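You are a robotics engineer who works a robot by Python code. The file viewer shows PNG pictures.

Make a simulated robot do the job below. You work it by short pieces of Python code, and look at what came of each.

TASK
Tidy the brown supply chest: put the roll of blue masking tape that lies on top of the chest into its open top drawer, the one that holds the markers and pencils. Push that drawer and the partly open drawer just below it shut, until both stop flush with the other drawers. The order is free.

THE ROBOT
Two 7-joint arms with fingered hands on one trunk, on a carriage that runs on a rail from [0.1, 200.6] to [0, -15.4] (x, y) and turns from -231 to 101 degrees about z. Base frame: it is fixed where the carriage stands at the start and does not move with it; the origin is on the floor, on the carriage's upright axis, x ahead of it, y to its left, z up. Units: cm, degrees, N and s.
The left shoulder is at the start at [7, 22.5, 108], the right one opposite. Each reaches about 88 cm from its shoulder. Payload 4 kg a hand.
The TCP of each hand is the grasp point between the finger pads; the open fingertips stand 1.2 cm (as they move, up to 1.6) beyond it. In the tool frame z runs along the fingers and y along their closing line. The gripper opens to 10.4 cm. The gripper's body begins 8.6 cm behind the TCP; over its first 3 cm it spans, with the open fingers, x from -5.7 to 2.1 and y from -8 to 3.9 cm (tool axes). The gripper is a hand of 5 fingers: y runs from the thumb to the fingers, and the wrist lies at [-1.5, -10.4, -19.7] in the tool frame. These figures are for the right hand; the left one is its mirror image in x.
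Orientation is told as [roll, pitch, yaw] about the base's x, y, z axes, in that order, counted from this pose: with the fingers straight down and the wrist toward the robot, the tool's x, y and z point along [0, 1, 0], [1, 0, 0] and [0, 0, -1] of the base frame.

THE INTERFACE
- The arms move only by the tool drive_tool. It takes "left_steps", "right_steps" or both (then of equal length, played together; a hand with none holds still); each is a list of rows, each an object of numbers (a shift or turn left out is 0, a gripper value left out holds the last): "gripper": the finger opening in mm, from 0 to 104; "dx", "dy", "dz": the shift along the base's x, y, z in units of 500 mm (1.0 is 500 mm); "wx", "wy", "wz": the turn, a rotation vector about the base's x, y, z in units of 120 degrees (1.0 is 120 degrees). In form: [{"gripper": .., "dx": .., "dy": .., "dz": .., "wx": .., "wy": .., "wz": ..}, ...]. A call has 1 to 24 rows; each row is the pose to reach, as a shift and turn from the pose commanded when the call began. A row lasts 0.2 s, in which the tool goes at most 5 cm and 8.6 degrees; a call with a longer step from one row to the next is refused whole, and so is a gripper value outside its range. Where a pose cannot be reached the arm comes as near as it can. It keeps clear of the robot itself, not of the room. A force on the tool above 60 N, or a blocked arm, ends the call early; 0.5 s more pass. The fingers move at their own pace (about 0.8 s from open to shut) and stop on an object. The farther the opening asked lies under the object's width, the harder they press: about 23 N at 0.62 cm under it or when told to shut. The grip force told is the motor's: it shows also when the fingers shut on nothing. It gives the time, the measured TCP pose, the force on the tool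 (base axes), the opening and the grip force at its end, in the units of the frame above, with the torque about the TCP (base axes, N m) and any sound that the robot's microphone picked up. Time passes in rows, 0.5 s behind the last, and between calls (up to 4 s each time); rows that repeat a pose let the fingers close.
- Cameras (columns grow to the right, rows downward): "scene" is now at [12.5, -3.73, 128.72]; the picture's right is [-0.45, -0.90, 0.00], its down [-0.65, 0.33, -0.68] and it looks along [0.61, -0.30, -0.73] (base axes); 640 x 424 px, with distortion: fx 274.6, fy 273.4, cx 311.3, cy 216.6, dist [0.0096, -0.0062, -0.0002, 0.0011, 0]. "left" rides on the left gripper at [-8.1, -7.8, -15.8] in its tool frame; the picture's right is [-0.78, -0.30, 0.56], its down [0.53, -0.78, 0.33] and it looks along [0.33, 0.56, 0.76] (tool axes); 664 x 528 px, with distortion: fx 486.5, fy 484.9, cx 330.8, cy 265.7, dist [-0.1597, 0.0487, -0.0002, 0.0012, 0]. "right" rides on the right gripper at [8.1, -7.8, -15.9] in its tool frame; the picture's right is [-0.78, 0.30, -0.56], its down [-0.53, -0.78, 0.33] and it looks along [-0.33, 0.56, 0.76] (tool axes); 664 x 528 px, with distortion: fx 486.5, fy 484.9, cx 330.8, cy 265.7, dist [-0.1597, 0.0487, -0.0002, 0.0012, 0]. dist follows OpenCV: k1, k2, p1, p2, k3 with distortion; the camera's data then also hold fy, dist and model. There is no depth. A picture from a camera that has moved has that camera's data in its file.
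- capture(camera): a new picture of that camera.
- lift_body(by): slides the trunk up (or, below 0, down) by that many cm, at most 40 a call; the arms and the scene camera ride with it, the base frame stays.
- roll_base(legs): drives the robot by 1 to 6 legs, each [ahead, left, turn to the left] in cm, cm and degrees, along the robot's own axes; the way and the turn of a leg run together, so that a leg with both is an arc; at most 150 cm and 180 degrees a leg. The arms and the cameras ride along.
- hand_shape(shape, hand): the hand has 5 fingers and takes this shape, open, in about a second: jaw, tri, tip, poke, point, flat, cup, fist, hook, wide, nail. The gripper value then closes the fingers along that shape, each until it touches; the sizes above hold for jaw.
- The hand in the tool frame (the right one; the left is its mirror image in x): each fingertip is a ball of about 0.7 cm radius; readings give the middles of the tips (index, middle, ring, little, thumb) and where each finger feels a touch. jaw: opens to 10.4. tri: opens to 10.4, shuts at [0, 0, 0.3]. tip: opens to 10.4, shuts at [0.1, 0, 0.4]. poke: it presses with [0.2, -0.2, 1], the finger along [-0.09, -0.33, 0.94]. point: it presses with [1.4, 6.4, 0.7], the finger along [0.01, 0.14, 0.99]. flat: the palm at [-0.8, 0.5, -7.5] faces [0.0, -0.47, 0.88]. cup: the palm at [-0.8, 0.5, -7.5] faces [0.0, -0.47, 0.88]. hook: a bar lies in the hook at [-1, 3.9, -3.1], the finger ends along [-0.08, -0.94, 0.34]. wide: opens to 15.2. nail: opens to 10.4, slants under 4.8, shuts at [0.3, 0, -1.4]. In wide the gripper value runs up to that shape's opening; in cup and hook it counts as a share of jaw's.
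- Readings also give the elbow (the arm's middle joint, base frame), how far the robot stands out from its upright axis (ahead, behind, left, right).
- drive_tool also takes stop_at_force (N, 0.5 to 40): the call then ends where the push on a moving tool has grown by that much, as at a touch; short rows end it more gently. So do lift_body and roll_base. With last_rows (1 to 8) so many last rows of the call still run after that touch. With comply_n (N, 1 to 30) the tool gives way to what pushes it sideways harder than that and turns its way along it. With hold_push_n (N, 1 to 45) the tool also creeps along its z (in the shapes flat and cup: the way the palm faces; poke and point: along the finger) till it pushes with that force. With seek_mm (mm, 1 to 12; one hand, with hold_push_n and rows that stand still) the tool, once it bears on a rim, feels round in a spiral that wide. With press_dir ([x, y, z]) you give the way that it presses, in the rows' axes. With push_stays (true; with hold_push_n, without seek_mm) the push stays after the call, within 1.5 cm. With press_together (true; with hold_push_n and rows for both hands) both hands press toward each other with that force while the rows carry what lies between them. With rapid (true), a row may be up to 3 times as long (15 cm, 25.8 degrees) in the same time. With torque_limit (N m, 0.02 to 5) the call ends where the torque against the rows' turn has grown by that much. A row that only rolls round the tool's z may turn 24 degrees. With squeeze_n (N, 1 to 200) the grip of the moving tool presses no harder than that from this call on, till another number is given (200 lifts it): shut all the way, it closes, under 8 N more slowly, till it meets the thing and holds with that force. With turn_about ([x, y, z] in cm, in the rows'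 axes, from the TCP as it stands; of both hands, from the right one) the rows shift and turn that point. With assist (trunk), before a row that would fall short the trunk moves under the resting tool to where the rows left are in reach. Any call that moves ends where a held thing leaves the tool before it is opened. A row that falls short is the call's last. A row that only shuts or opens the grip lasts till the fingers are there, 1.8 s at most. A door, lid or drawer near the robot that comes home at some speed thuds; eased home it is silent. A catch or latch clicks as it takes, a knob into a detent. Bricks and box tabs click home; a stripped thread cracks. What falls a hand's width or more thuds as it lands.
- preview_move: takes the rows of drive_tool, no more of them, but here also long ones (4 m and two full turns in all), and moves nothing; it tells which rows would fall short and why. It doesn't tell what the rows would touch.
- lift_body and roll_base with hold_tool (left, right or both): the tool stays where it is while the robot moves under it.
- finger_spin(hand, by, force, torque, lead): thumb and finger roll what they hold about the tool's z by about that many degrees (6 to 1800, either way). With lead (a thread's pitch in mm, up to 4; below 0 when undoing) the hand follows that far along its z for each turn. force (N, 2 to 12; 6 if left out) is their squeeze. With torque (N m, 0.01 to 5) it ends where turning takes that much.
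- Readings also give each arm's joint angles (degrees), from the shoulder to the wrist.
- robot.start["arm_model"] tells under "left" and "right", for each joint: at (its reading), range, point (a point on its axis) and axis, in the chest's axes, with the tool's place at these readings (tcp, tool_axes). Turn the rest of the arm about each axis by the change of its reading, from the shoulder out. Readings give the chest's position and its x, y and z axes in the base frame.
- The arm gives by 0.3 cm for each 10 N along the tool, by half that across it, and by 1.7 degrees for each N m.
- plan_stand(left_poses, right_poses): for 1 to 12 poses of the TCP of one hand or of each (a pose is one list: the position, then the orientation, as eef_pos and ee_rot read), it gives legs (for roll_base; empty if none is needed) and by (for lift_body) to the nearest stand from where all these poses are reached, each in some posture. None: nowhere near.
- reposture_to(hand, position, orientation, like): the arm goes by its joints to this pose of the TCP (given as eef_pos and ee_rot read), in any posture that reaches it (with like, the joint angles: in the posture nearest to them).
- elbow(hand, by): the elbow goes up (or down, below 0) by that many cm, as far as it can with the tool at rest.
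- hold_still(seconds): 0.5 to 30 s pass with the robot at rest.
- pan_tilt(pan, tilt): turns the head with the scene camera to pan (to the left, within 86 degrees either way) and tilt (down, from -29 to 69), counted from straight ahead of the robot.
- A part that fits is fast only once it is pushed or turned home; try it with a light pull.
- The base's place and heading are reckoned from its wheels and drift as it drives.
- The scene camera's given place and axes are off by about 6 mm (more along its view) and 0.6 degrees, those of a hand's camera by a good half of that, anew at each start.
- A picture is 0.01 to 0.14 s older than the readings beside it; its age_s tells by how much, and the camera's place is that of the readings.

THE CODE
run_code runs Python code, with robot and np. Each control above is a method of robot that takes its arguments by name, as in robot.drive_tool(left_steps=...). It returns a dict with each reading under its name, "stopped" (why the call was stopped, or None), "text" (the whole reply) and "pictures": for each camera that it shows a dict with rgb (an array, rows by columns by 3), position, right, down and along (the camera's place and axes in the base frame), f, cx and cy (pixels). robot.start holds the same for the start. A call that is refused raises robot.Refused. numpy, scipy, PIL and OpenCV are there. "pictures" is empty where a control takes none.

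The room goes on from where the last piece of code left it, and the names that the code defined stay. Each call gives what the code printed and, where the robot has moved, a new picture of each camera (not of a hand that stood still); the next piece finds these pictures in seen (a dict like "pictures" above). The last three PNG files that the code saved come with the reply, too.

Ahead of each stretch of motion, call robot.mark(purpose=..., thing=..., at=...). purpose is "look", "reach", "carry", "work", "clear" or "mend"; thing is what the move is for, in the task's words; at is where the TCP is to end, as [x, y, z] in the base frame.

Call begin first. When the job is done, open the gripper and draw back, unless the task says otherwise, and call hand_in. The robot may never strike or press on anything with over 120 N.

Request:
begin()

```text
The code runs in /workdir/runs/start0.
time_s: 0.0
left_eef_pos: [62.37, -3.44, 114.32]
left_ee_rot: [-0.1, 0.1, 0.0]
left_ft_force: [0.2, 0.9, 0.4]
left_moment: [-0.01, -0.02, 0.02]
left_width: 10.36
left_grasp_force: 0.2
left_shape: jaw
left_fingertips: [[-0.66, 5.84, 0.38], [1.06, 5.91, 0.39], [2.82, 6.03, 0.03], [4.31, 5.72, -1.93], [-0.09, -5.89, 0.17]]
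left_joint angles: [91.3, -8.4, -35.0, 66.5, 26.0, -115.1, 39.7]
left_elbow: [40.1, 16.53, 110.17]
right_eef_pos: [33.21, -39.94, 102.03]
right_ee_rot: [0.1, 0.0, 0.0]
right_ft_force: [0.0, 0.5, 0.5]
right_moment: [-0.02, -0.03, 0.03]
right_width: 10.35
right_grasp_force: 0.0
right_shape: jaw
right_fingertips: [[0.65, 5.84, 0.32], [-1.11, 5.84, 0.38], [-2.73, 5.84, -0.02], [-4.33, 5.72, -1.95], [-0.04, -5.83, 0.22]]
right_joint angles: [-6.6, 69.2, 56.7, 136.4, 87.5, -108.4, 29.9]
right_elbow: [6.97, -54.75, 97.69]
trunk travel left (down, up): [-57.5, 36.5]
robot x, y, heading: [0.1, 0.08, -0.1]
stands out: [70.0, 22.8, 222.6, 62.2]
chest position: [-0.04, -0.12, 108.05]
chest axes: [[1.0, 0.0, 0.0], [0.0, 1.0, 0.0], [0.0, 0.0, 1.0]]
head pan, tilt: [-26.5, 46.8]
at 0 s; pictures: scene, right, left
```

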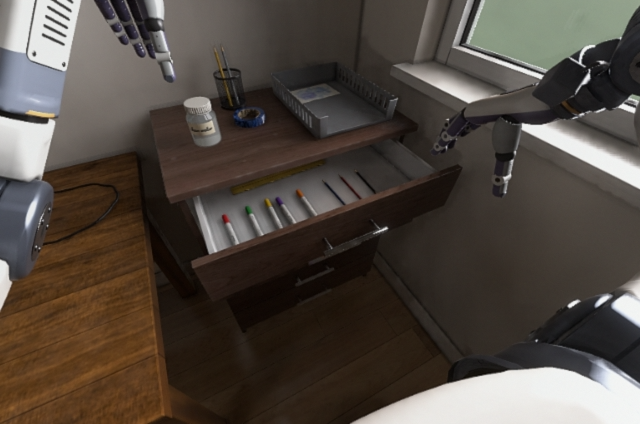

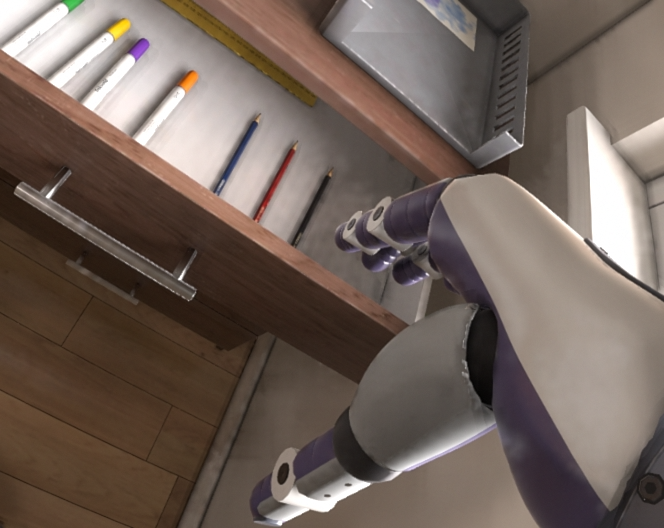

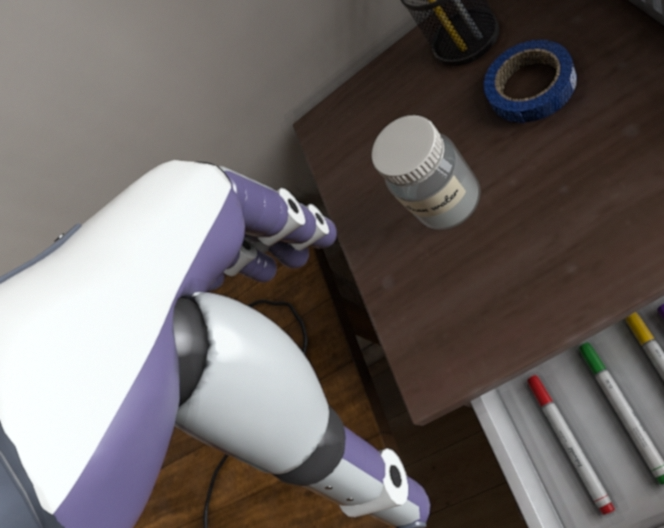

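```python
import cv2, json
from PIL import Image
S=robot.start
print(S.keys())
for k,p in S['pictures'].items():
    print(k,{a:(b if a!='rgb' else b.shape) for a,b in p.items()})
    im=Image.fromarray(p['rgb']); im=im.resize((im.width*2,im.height*2),Image.LANCZOS); im.save(f's0_{k}.png')
print(S['arm_model'])
print(S['text'])
```

```text
dict_keys(['stopped', 'text', 'time_s', 'left_eef_pos', 'left_ee_rot', 'left_ft_force', 'left_moment', 'left_width', 'left_grasp_force', 'left_shape', 'left_fingertips', 'left_joint angles', 'left_elbow', 'right_eef_pos', 'right_ee_rot', 'right_ft_force', 'right_moment', 'right_width', 'right_grasp_force', 'right_shape', 'right_fingertips', 'right_joint angles', 'right_elbow', 'trunk travel left (down, up)', 'robot x, y, heading', 'stands out', 'chest position', 'chest axes', 'head pan, tilt', 'pictures', 'arm_model'])
scene {'position': array([ 12.5 ,  -3.73, 128.72]), 'right': array([-0.4457, -0.8952,  0.    ]), 'down': array([-0.6527,  0.325 , -0.6843]), 'along': array([ 0.6126, -0.305 , -0.7292]), 'f': 274.6, 'cx': 311.3, 'cy': 216.6, 'fy': 273.4, 'dist': array([ 0.0096, -0.0062, -0.0002,  0.0011,  0.    ]), 'model': 'radial', 'age_s': 0.026, 'rgb': (424, 640, 3)}
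right {'position': array([ 25.29, -31.72, 118.05]), 'right': array([ 0.2965, -0.7765,  0.556 ]), 'down': array([-0.7769, -0.5346, -0.3325]), 'along': array([ 0.5555, -0.3334, -0.7618]), 'f': 486.5, 'cx': 330.8, 'cy': 265.7, 'fy': 484.9, 'dist': array([-0.1597,  0.0487, -0.0002,  0.0012,  0.    ]), 'model': 'radial', 'age_s': 0.015, 'rgb': (528, 664, 3)}
left {'position': array([ 54.63, -11.55, 130.17]), 'right': array([-0.296 , -0.7767, -0.556 ]), 'down': array([-0.7781,  0.5336, -0.3312]), 'along': array([ 0.5539,  0.3346, -0.7624]), 'f': 486.5, 'cx': 330.8, 'cy': 265.7, 'fy': 484.9, 'dist': array([-0.1597,  0.0487, -0.0002,  0.0012,  0.    ]), 'model': 'radial', 'age_s': 0.02, 'rgb': (528, 664, 3)}
{'left': {'at': [91.27, -8.35, -35.02, 66.5, 25.97, -115.14, 39.74], 'range': [[-66.0, 170.0], [-23.0, 147.0], [-147.0, 147.0], [2.0, 144.0], [-164.0, 164.0], [-115.0, 115.0], [-172.0, 172.0]], 'point': [[7.0, 15.5, 0.0], [7.0, 22.5, 0.0], [17.09, 21.02, 0.22], [40.43, 16.42, 2.38], [45.41, 10.68, 9.53], [51.96, -1.91, 26.02], [55.27, -1.91, 21.63]], 'axis': [[0.0, -1.0, 0.0], [-0.0222, 0.0, 0.9998], [-0.9891, 0.1453, -0.022], [-0.1062, -0.8102, -0.5764], [-0.3012, 0.5787, -0.7579], [-0.5105, -0.7692, -0.3844], [-0.6011, -0.0004, 0.7992]], 'slides': [False, False, False, False, False, False, False], 'tcp': [62.39, -3.4, 6.29], 'tool_axes': [[-0.0005, 1.0, 0.0001], [1.0, 0.0005, -0.0009], [-0.0009, 0.0001, -1.0]]}, 'right': {'at': [-6.58, 69.21, 56.66, 136.45, 87.49, -108.37, 29.91], 'range': [[-66.0, 170.0], [-23.0, 147.0], [-147.0, 147.0], [2.0, 144.0], [-164.0, 164.0], [-115.0, 115.0], [-172.0, 172.0]], 'point': [[7.0, -15.5, 0.0], [7.0, -22.5, 0.0], [6.58, -32.04, -3.6], [6.89, -54.88, -10.56], [12.54, -51.75, -2.37], [22.71, -41.45, 13.88], [26.02, -41.45, 9.49]], 'axis':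 [[0.0, -1.0, 0.0], [-0.9934, 0.0, 0.1146], [-0.0407, -0.9349, -0.3526], [-0.771, -0.1951, 0.6062], [0.4673, 0.4733, 0.7467], [0.3984, -0.8668, 0.3], [0.6018, 0.0001, -0.7987]], 'slides': [False, False, False, False, False, False, False], 'tcp': [33.15, -39.95, -5.85], 'tool_axes': [[-0.0001, 1.0, 0.0], [1.0, 0.0001, 0.0], [0.0, 0.0, -1.0]]}}
time_s: 0.0
left_eef_pos: [62.37, -3.44, 114.32]
left_ee_rot: [-0.1, 0.1, 0.0]
left_ft_force: [0.2, 0.9, 0.4]
left_moment: [-0.01, -0.02, 0.02]
left_width: 10.36
left_grasp_force: 0.2
left_shape: jaw
left_fingertips: [[-0.66, 5.84, 0.38], [1.06, 5.91, 0.39], [2.82, 6.03, 0.03], [4.31, 5.72, -1.93], [-0.09, -5.89, 0.17]]
left_joint angles: [91.3, -8.4, -35.0, 66.5, 26.0, -115.1, 39.7]
left_elbow: [40.1, 16.53, 110.17]
right_eef_pos: [33.21, -39.94, 102.03]
right_ee_rot: [0.1, 0.0, 0.0]
right_ft_force: [0.0, 0.5, 0.5]
right_moment: [-0.02, -0.03, 0.03]
right_width: 10.35
right_grasp_force: 0.0
right_shape: jaw
right_fingertips: [[0.65, 5.84, 0.32], [-1.11, 5.84, 0.38], [-2.73, 5.84, -0.02], [-4.33, 5.72, -1.95], [-0.04, -5.83, 0.22]]
right_joint angles: [-6.6, 69.2, 56.7, 136.4, 87.5, -108.4, 29.9]
right_elbow: [6.97, -54.75, 97.69]
trunk travel left (down, up): [-57.5, 36.5]
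robot x, y, heading: [0.1, 0.08, -0.1]
stands out: [70.0, 22.8, 222.6, 62.2]
chest position: [-0.04, -0.12, 108.05]
chest axes: [[1.0, 0.0, 0.0], [0.0, 1.0, 0.0], [0.0, 0.0, 1.0]]
head pan, tilt: [-26.5, 46.8]
at 0 s; pictures: s0_scene.png, s0_right.png, s0_left.png
```

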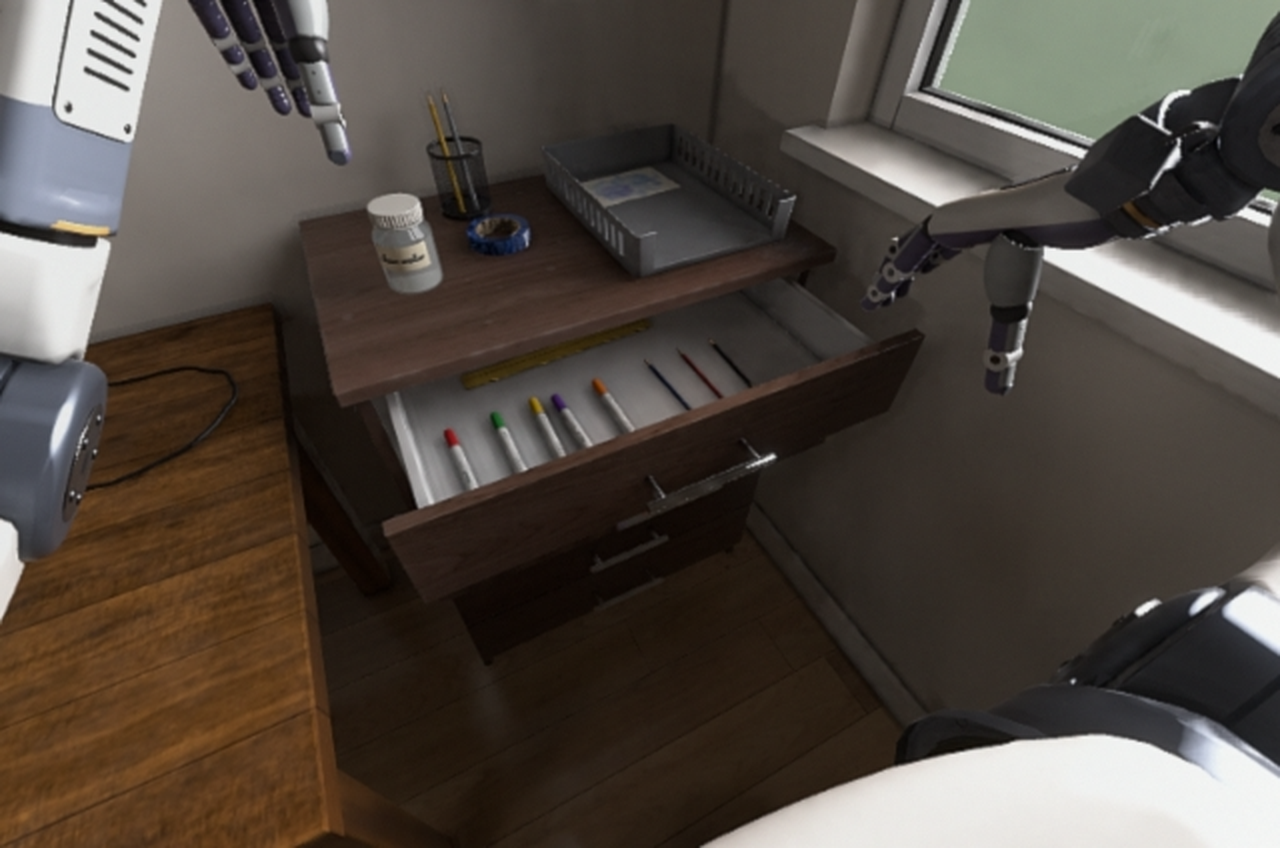

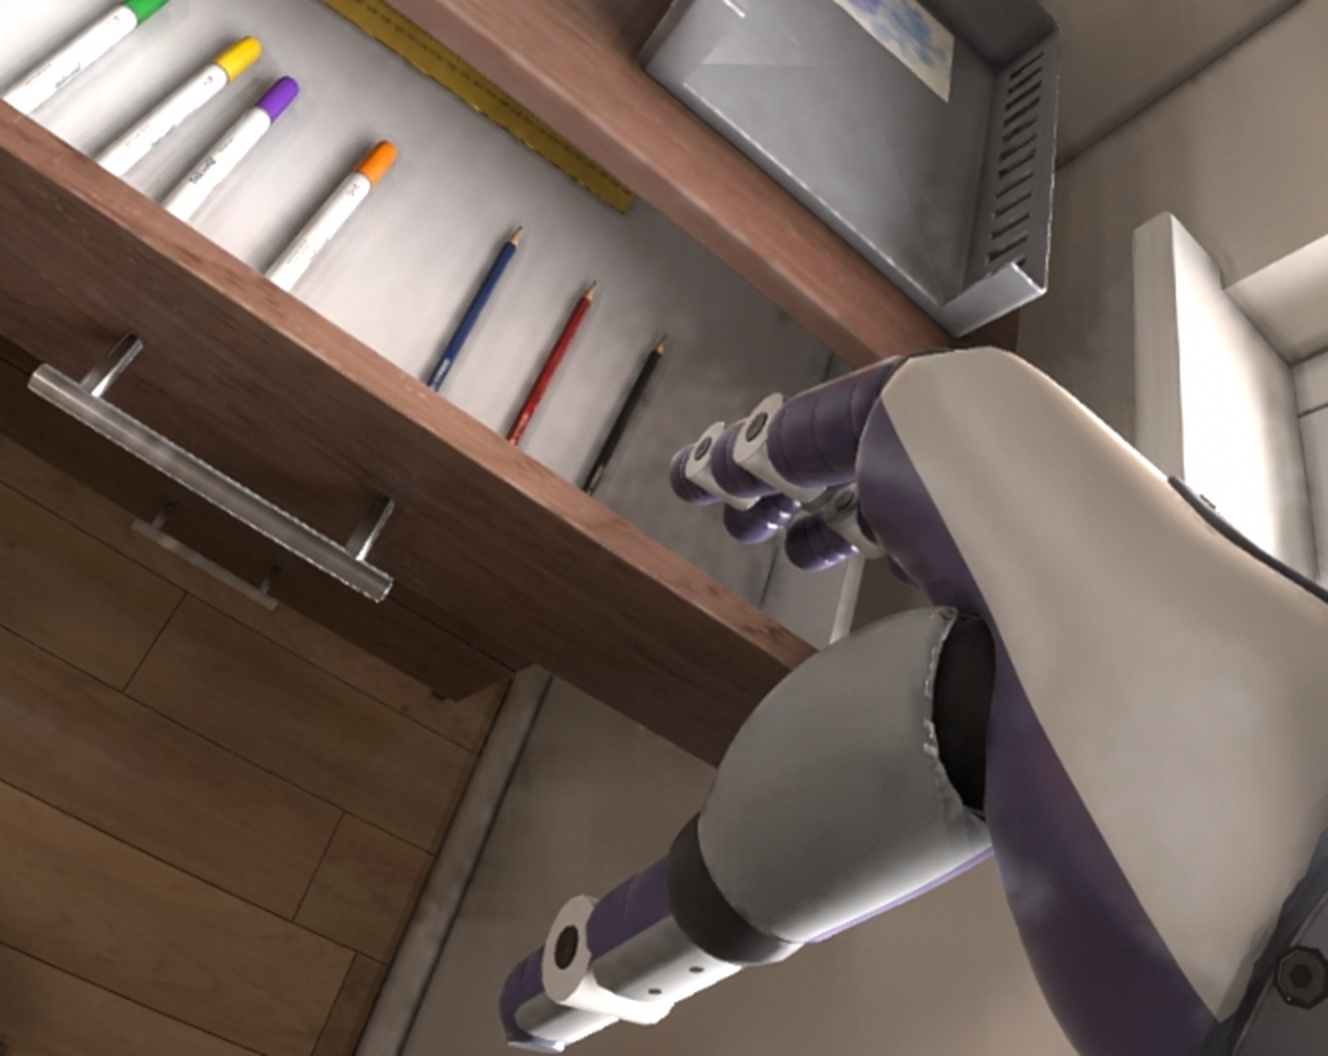

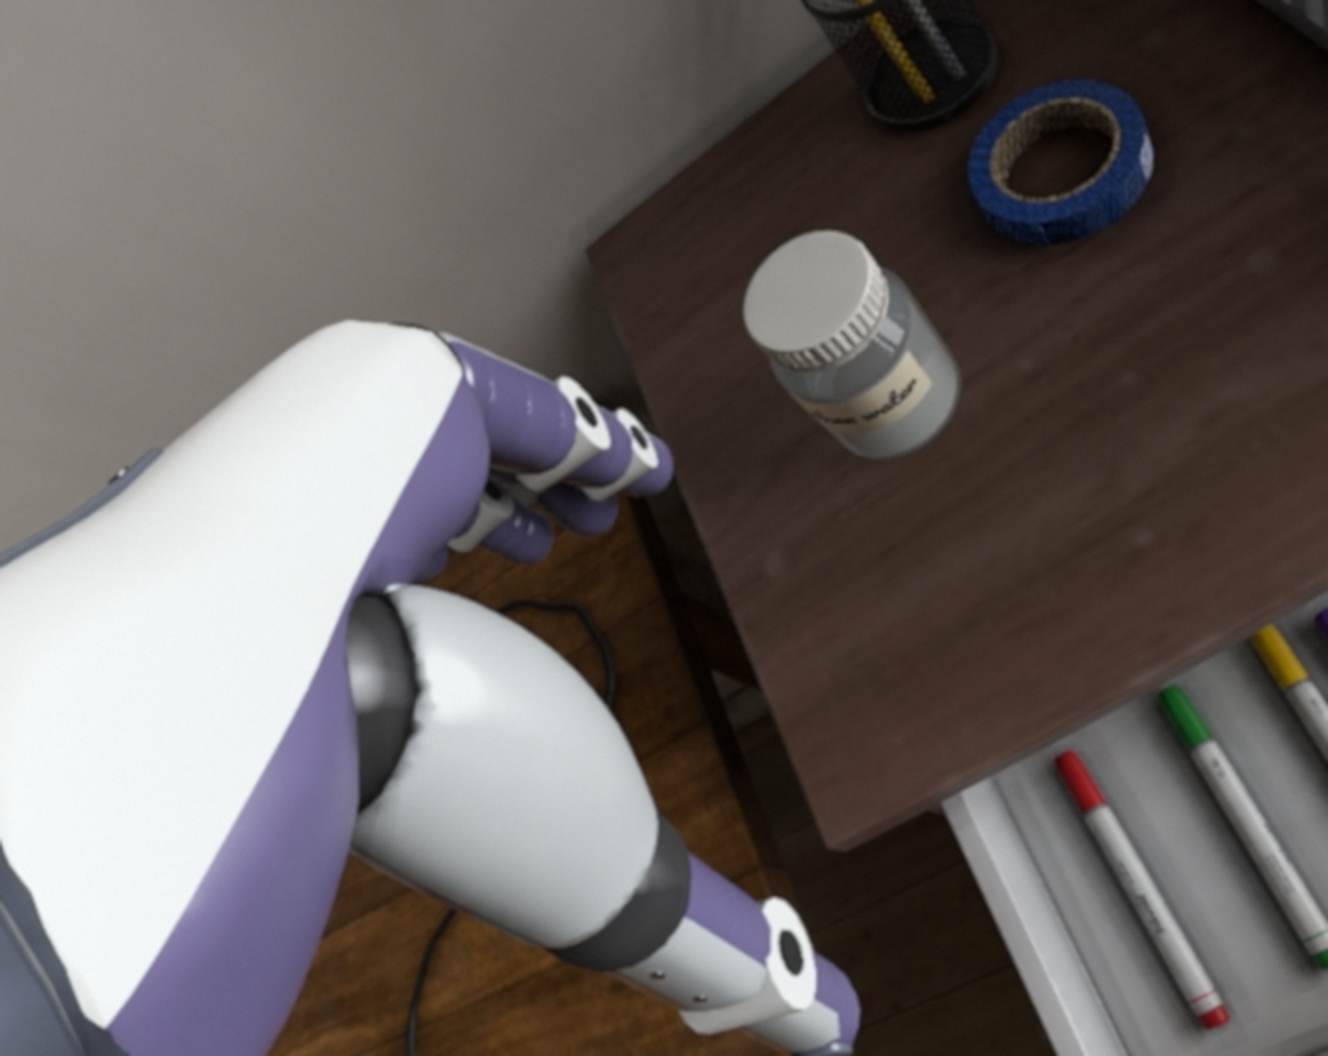

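```python
P0=S['pictures']
def Kd(p): return np.array([[p['f'],0,p['cx']],[0,p['fy'],p['cy']],[0,0,1.]]), np.array(p['dist'],float)
def ray(p,u,v):
    K,d=Kd(p)
    xy=cv2.undistortPointsIter(np.array([[[u,v]]],float),K,d,None,None,(3,100,1e-9))[0,0]
    r=xy[0]*np.array(p['right'])+xy[1]*np.array(p['down'])+np.array(p['along'])
    return np.array(p['position'],float), r/np.linalg.norm(r)
def proj(p,X):
    K,d=Kd(p); X=np.atleast_2d(np.array(X,float))-p['position']
    C=np.stack([X@p['right'],X@p['down'],X@p['along']],1)
    return cv2.projectPoints(C,np.zeros(3),np.zeros(3),K,d)[0][:,0]
def tri(*obs):
    A=np.zeros((3,3));b=np.zeros(3);R=[]
    for p,u,v in obs:
        o,r=ray(p,u,v);M=np.eye(3)-np.outer(r,r);A+=M;b+=M@o;R.append((o,M))
    X=np.linalg.solve(A,b)
    return X.round(2),[round(float(np.linalg.norm(M@(X-o))),2) for o,M in R]
def onplane(p,u,v,ax,val):
    o,r=ray(p,u,v);t=(val-o[ax])/r[ax];return (o+t*r).round(2)
def h(x): return (x+0.5)/2-0.5
sc,lf,rt=P0['scene'],P0['left'],P0['right']
def T(*o): return tri(*[(p,h(u),h(v)) for p,u,v in o])
print('top back-left',T((sc,301,221),(lf,587,250)))
print('top front-left',T((sc,338,398),(lf,829,843)))
print('tape centre',T((sc,499,227),(lf,1057,149)))
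print('jar lid',T((sc,394,205),(lf,812,290)))
print('red cap',T((sc,449,431),(lf,1066,756)))
print('green cap',T((sc,494,414),(lf,1170,690)))
print('yellow cap',T((sc,533,398),(lf,1262,632),(rt,254,44)))
print('purple cap',T((sc,555,396),(rt,291,82)))
print('orange cap',T((sc,596,380),(rt,390,146)))
print('blue tip',T((sc,645,359),(rt,521,227)))
print('red tip',T((sc,678,348),(rt,596,282)))
print('black tip',T((sc,709,339),(rt,666,335)))
print('ruler corner',T((sc,651,327),(rt,626,213)))
print('handle right end',T((sc,774,458),(rt,385,590)))
print('handle left end',T((sc,650,508),(rt,36,378)))
print('handle post l',T((sc,650,478),(rt,133,340)))
print('handle post r',T((sc,743,440),(rt,385,502)))
print('tray corner l',T((sc,638,277),(rt,643,66)))
print('tray corner r',T((sc,783,238),(rt,955,335)))
print('tray top corner r',T((sc,795,196),(rt,1045,291)))
print('sill corner',T((sc,785,131),(rt,1168,212)))
def crop(p,box,s,name,gamma=1.0):
    im=p['rgb'][box[1]:box[3],box[0]:box[2]].astype(float)/255
    im=(im**gamma*255).astype(np.uint8)
    Image.fromarray(im).resize((im.shape[1]*s,im.shape[0]*s),Image.BICUBIC).save(name)
crop(sc,(180,150,480,350),4,'a.png',0.5)
crop(rt,(0,130,330,400),4,'b.png',0.55)
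crop(sc,(140,30,340,180),6,'c.png',0.7)
```

```text
top back-left (array([107.25,   4.05,  89.7 ]), [0.08, 0.08])
top front-left (array([65.38,  4.62, 87.94]), [0.11, 0.11])
tape centre (array([ 88.25, -21.43,  91.55]), [0.1, 0.1])
jar lid (array([82.87, -8.29, 99.53]), [0.12, 0.12])
red cap (array([66.43, -5.29, 77.04]), [0.06, 0.06])
green cap (array([ 66.89, -11.51,  77.  ]), [0.02, 0.02])
yellow cap (array([ 66.94, -16.89,  77.28]), [0.34, 0.19, 0.38])
purple cap (array([ 65.28, -19.79,  78.01]), [0.16, 0.16])
orange cap (array([ 65.41, -25.95,  78.37]), [0.15, 0.15])
blue tip (array([ 66.61, -34.26,  78.21]), [0.16, 0.16])
red tip (array([ 66.22, -39.5 ,  78.67]), [0.15, 0.15])
black tip (array([ 65.97, -44.62,  78.83]), [0.07, 0.07])
ruler corner (array([ 74.09, -39.3 ,  77.44]), [0.1, 0.1])
handle right end (array([ 41.61, -37.3 ,  81.16]), [0.2, 0.2])
handle left end (array([ 41.88, -21.56,  80.6 ]), [0.01, 0.01])
handle post l (array([ 45.41, -23.44,  80.78]), [0.03, 0.03])
handle post r (array([ 44.95, -35.41,  81.69]), [0.04, 0.04])
tray corner l (array([ 68.99, -34.1 ,  90.08]), [0.31, 0.31])
tray corner r (array([ 66.47, -55.16,  91.8 ]), [0.32, 0.32])
tray top corner r (array([ 67.05, -56.1 ,  97.04]), [0.42, 0.42])
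sill corner (array([ 79.79, -63.38, 100.  ]), [0.58, 0.58])
at 0 s; pictures: a.png, b.png, c.png
```

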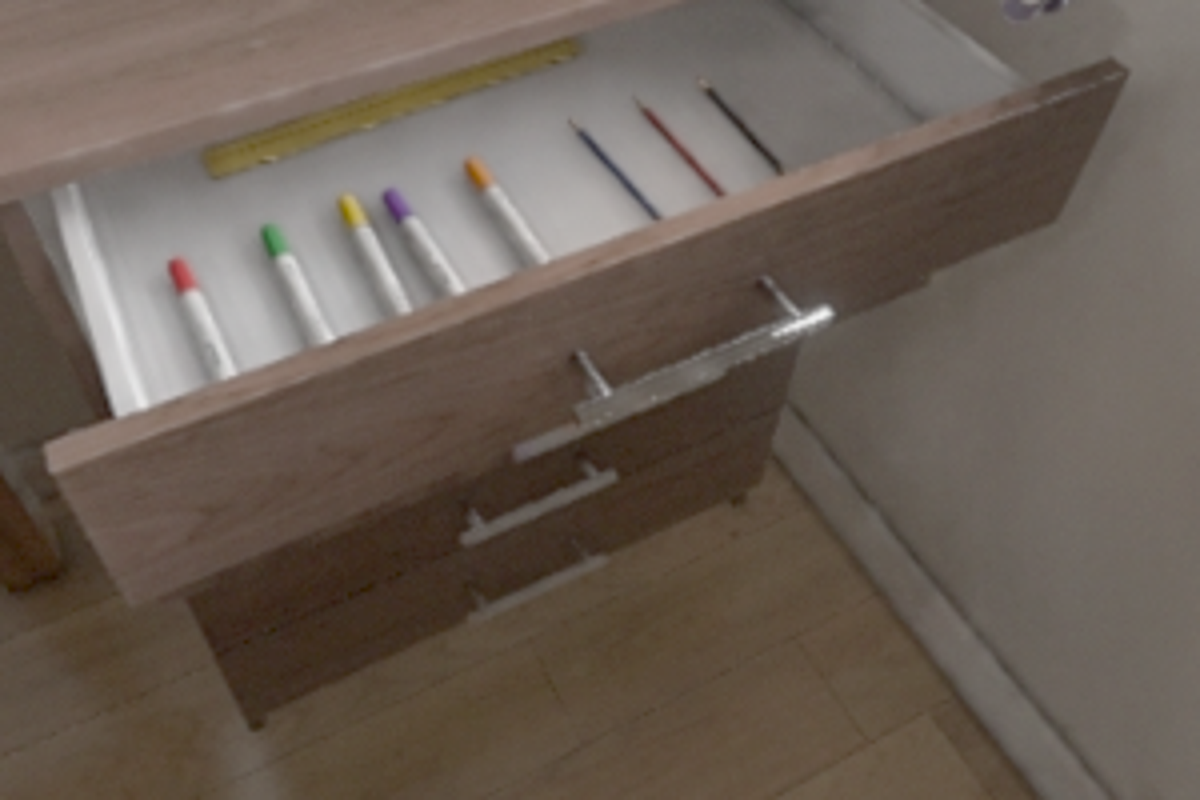

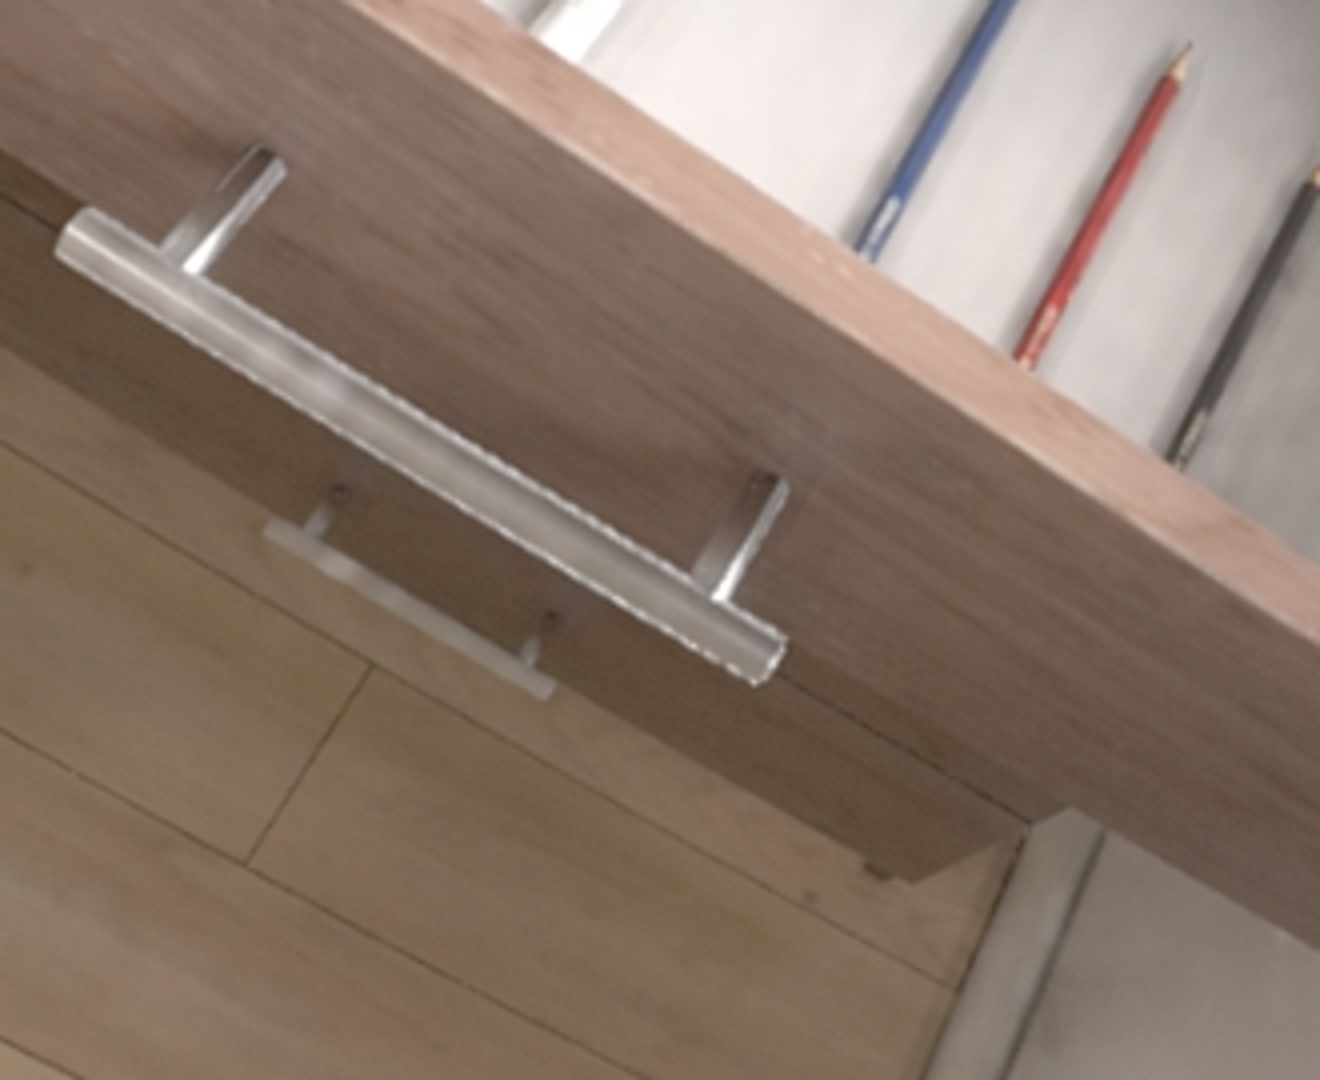

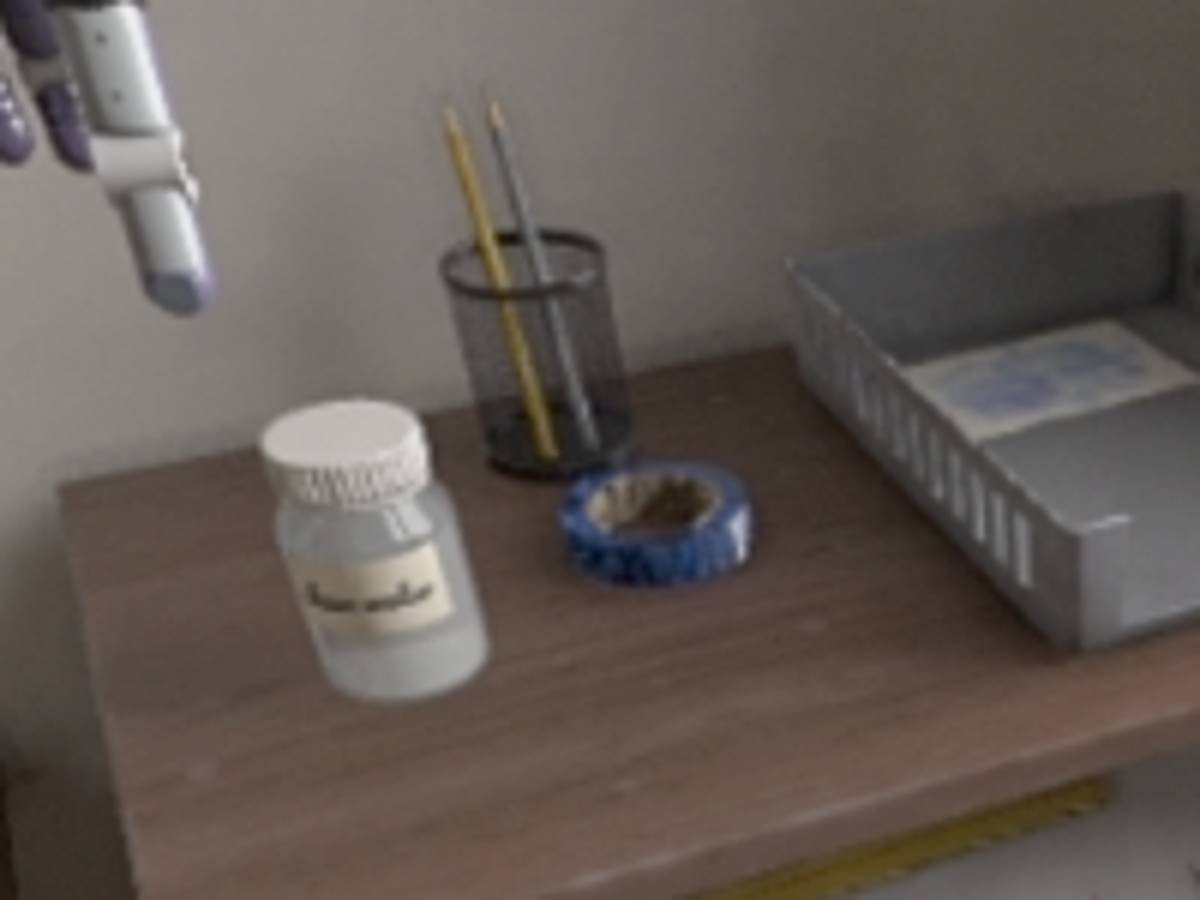

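```python
from PIL import ImageDraw
def zoom(p,box,s,name,gamma=1.0,step=10,pts=None):
    im=p['rgb'][box[1]:box[3],box[0]:box[2]].astype(float)/255
    im=(im**gamma*255).astype(np.uint8)
    I=Image.fromarray(im).resize((im.shape[1]*s,im.shape[0]*s),Image.BICUBIC)
    D=ImageDraw.Draw(I)
    if step:
        for u in range((box[0]//step+1)*step,box[2],step):
            x=(u-box[0]+0.5)*s; D.line([(x,0),(x,8)],fill=(255,255,0)); D.text((x+2,8),str(u),fill=(255,255,0))
        for v in range((box[1]//step+1)*step,box[3],step):
            y=(v-box[1]+0.5)*s; D.line([(0,y),(8,y)],fill=(255,255,0)); D.text((10,y-4),str(v),fill=(255,255,0))
    if pts is not None:
        for u,v in pts:
            x=(u-box[0]+0.5)*s;y=(v-box[1]+0.5)*s
            D.ellipse([x-1.5,y-1.5,x+1.5,y+1.5],fill=(0,255,0))
    I.save(name)
zoom(lf,(390,0,600,140),6,'a.png',0.6)
zoom(sc,(205,60,285,140),12,'b.png',0.6)
zoom(sc,(330,50,480,230),6,'c.png',0.55)
```

```text
at 0 s; pictures: a.png, b.png, c.png
```

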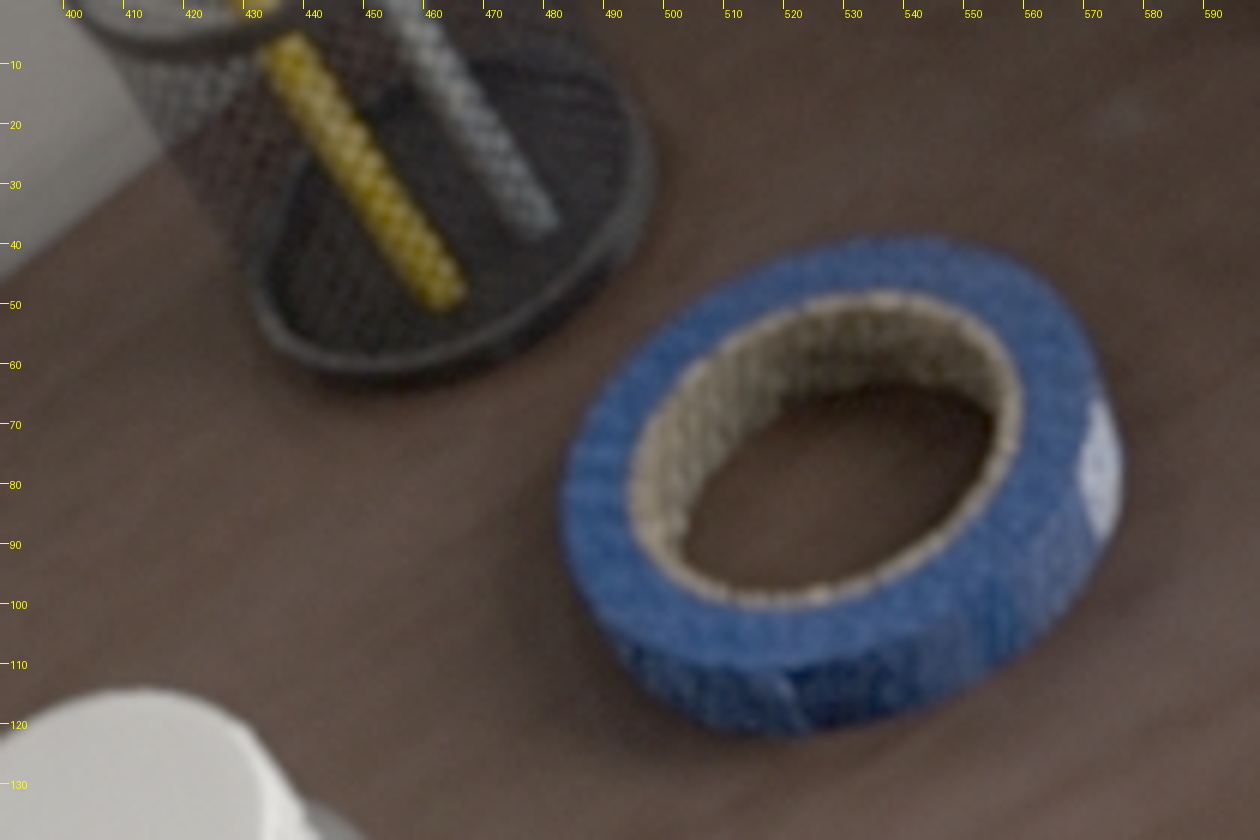

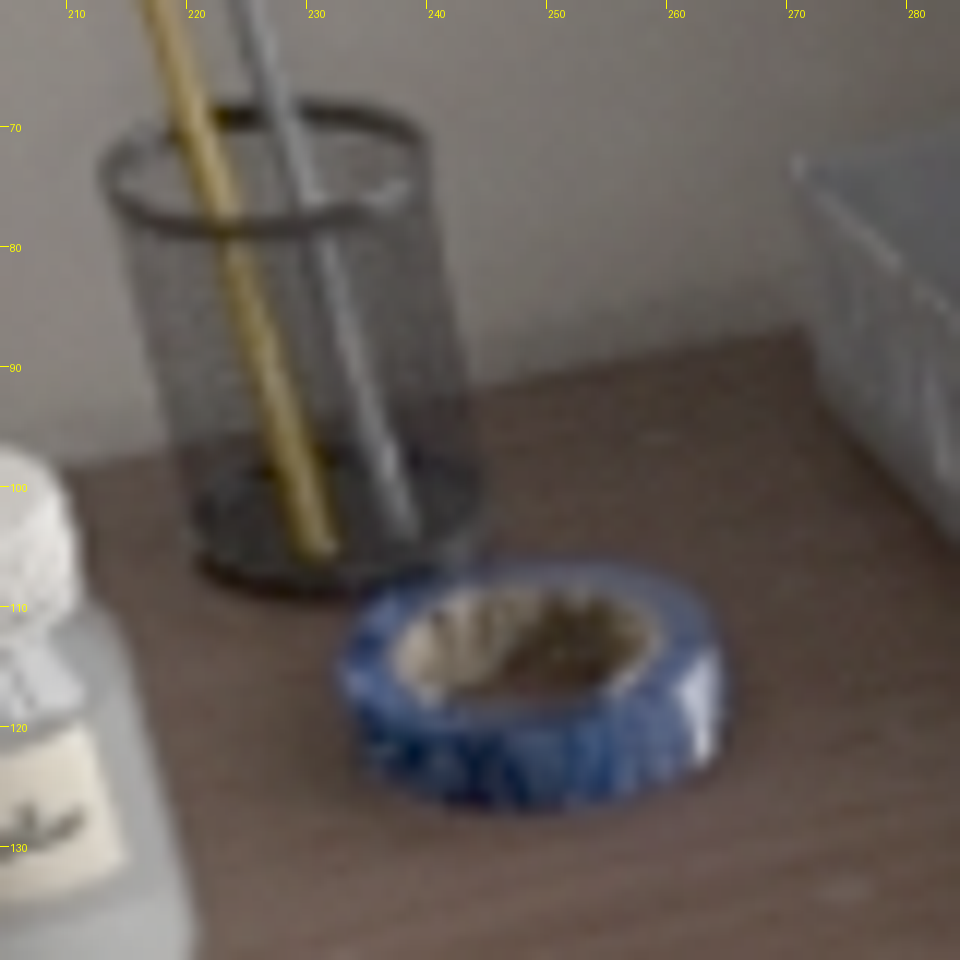

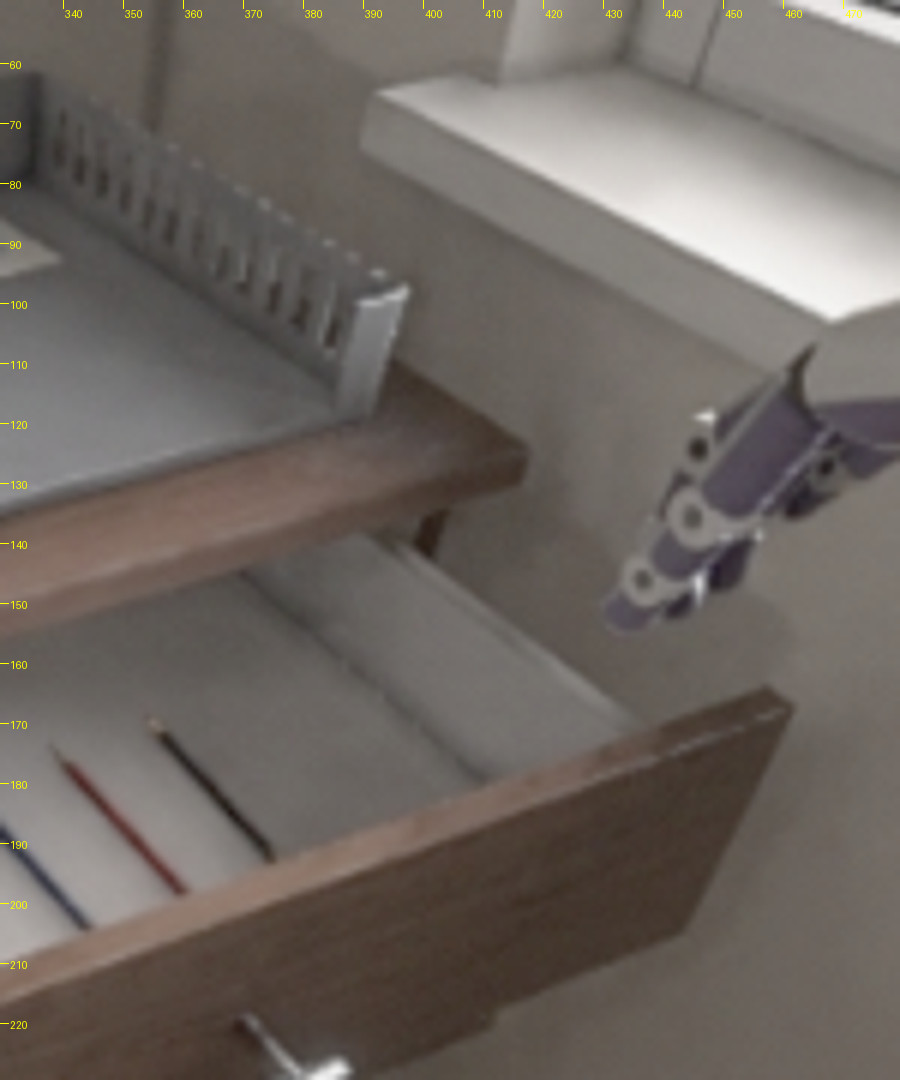

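```python
zoom(sc,(140,95,290,245),7,'a.png',0.55)
zoom(sc,(180,215,400,345),6,'b.png',0.42)
zoom(lf,(380,290,664,528),4,'c.png',0.6,step=20)
```

```text
at 0 s; pictures: a.png, b.png, c.png
```

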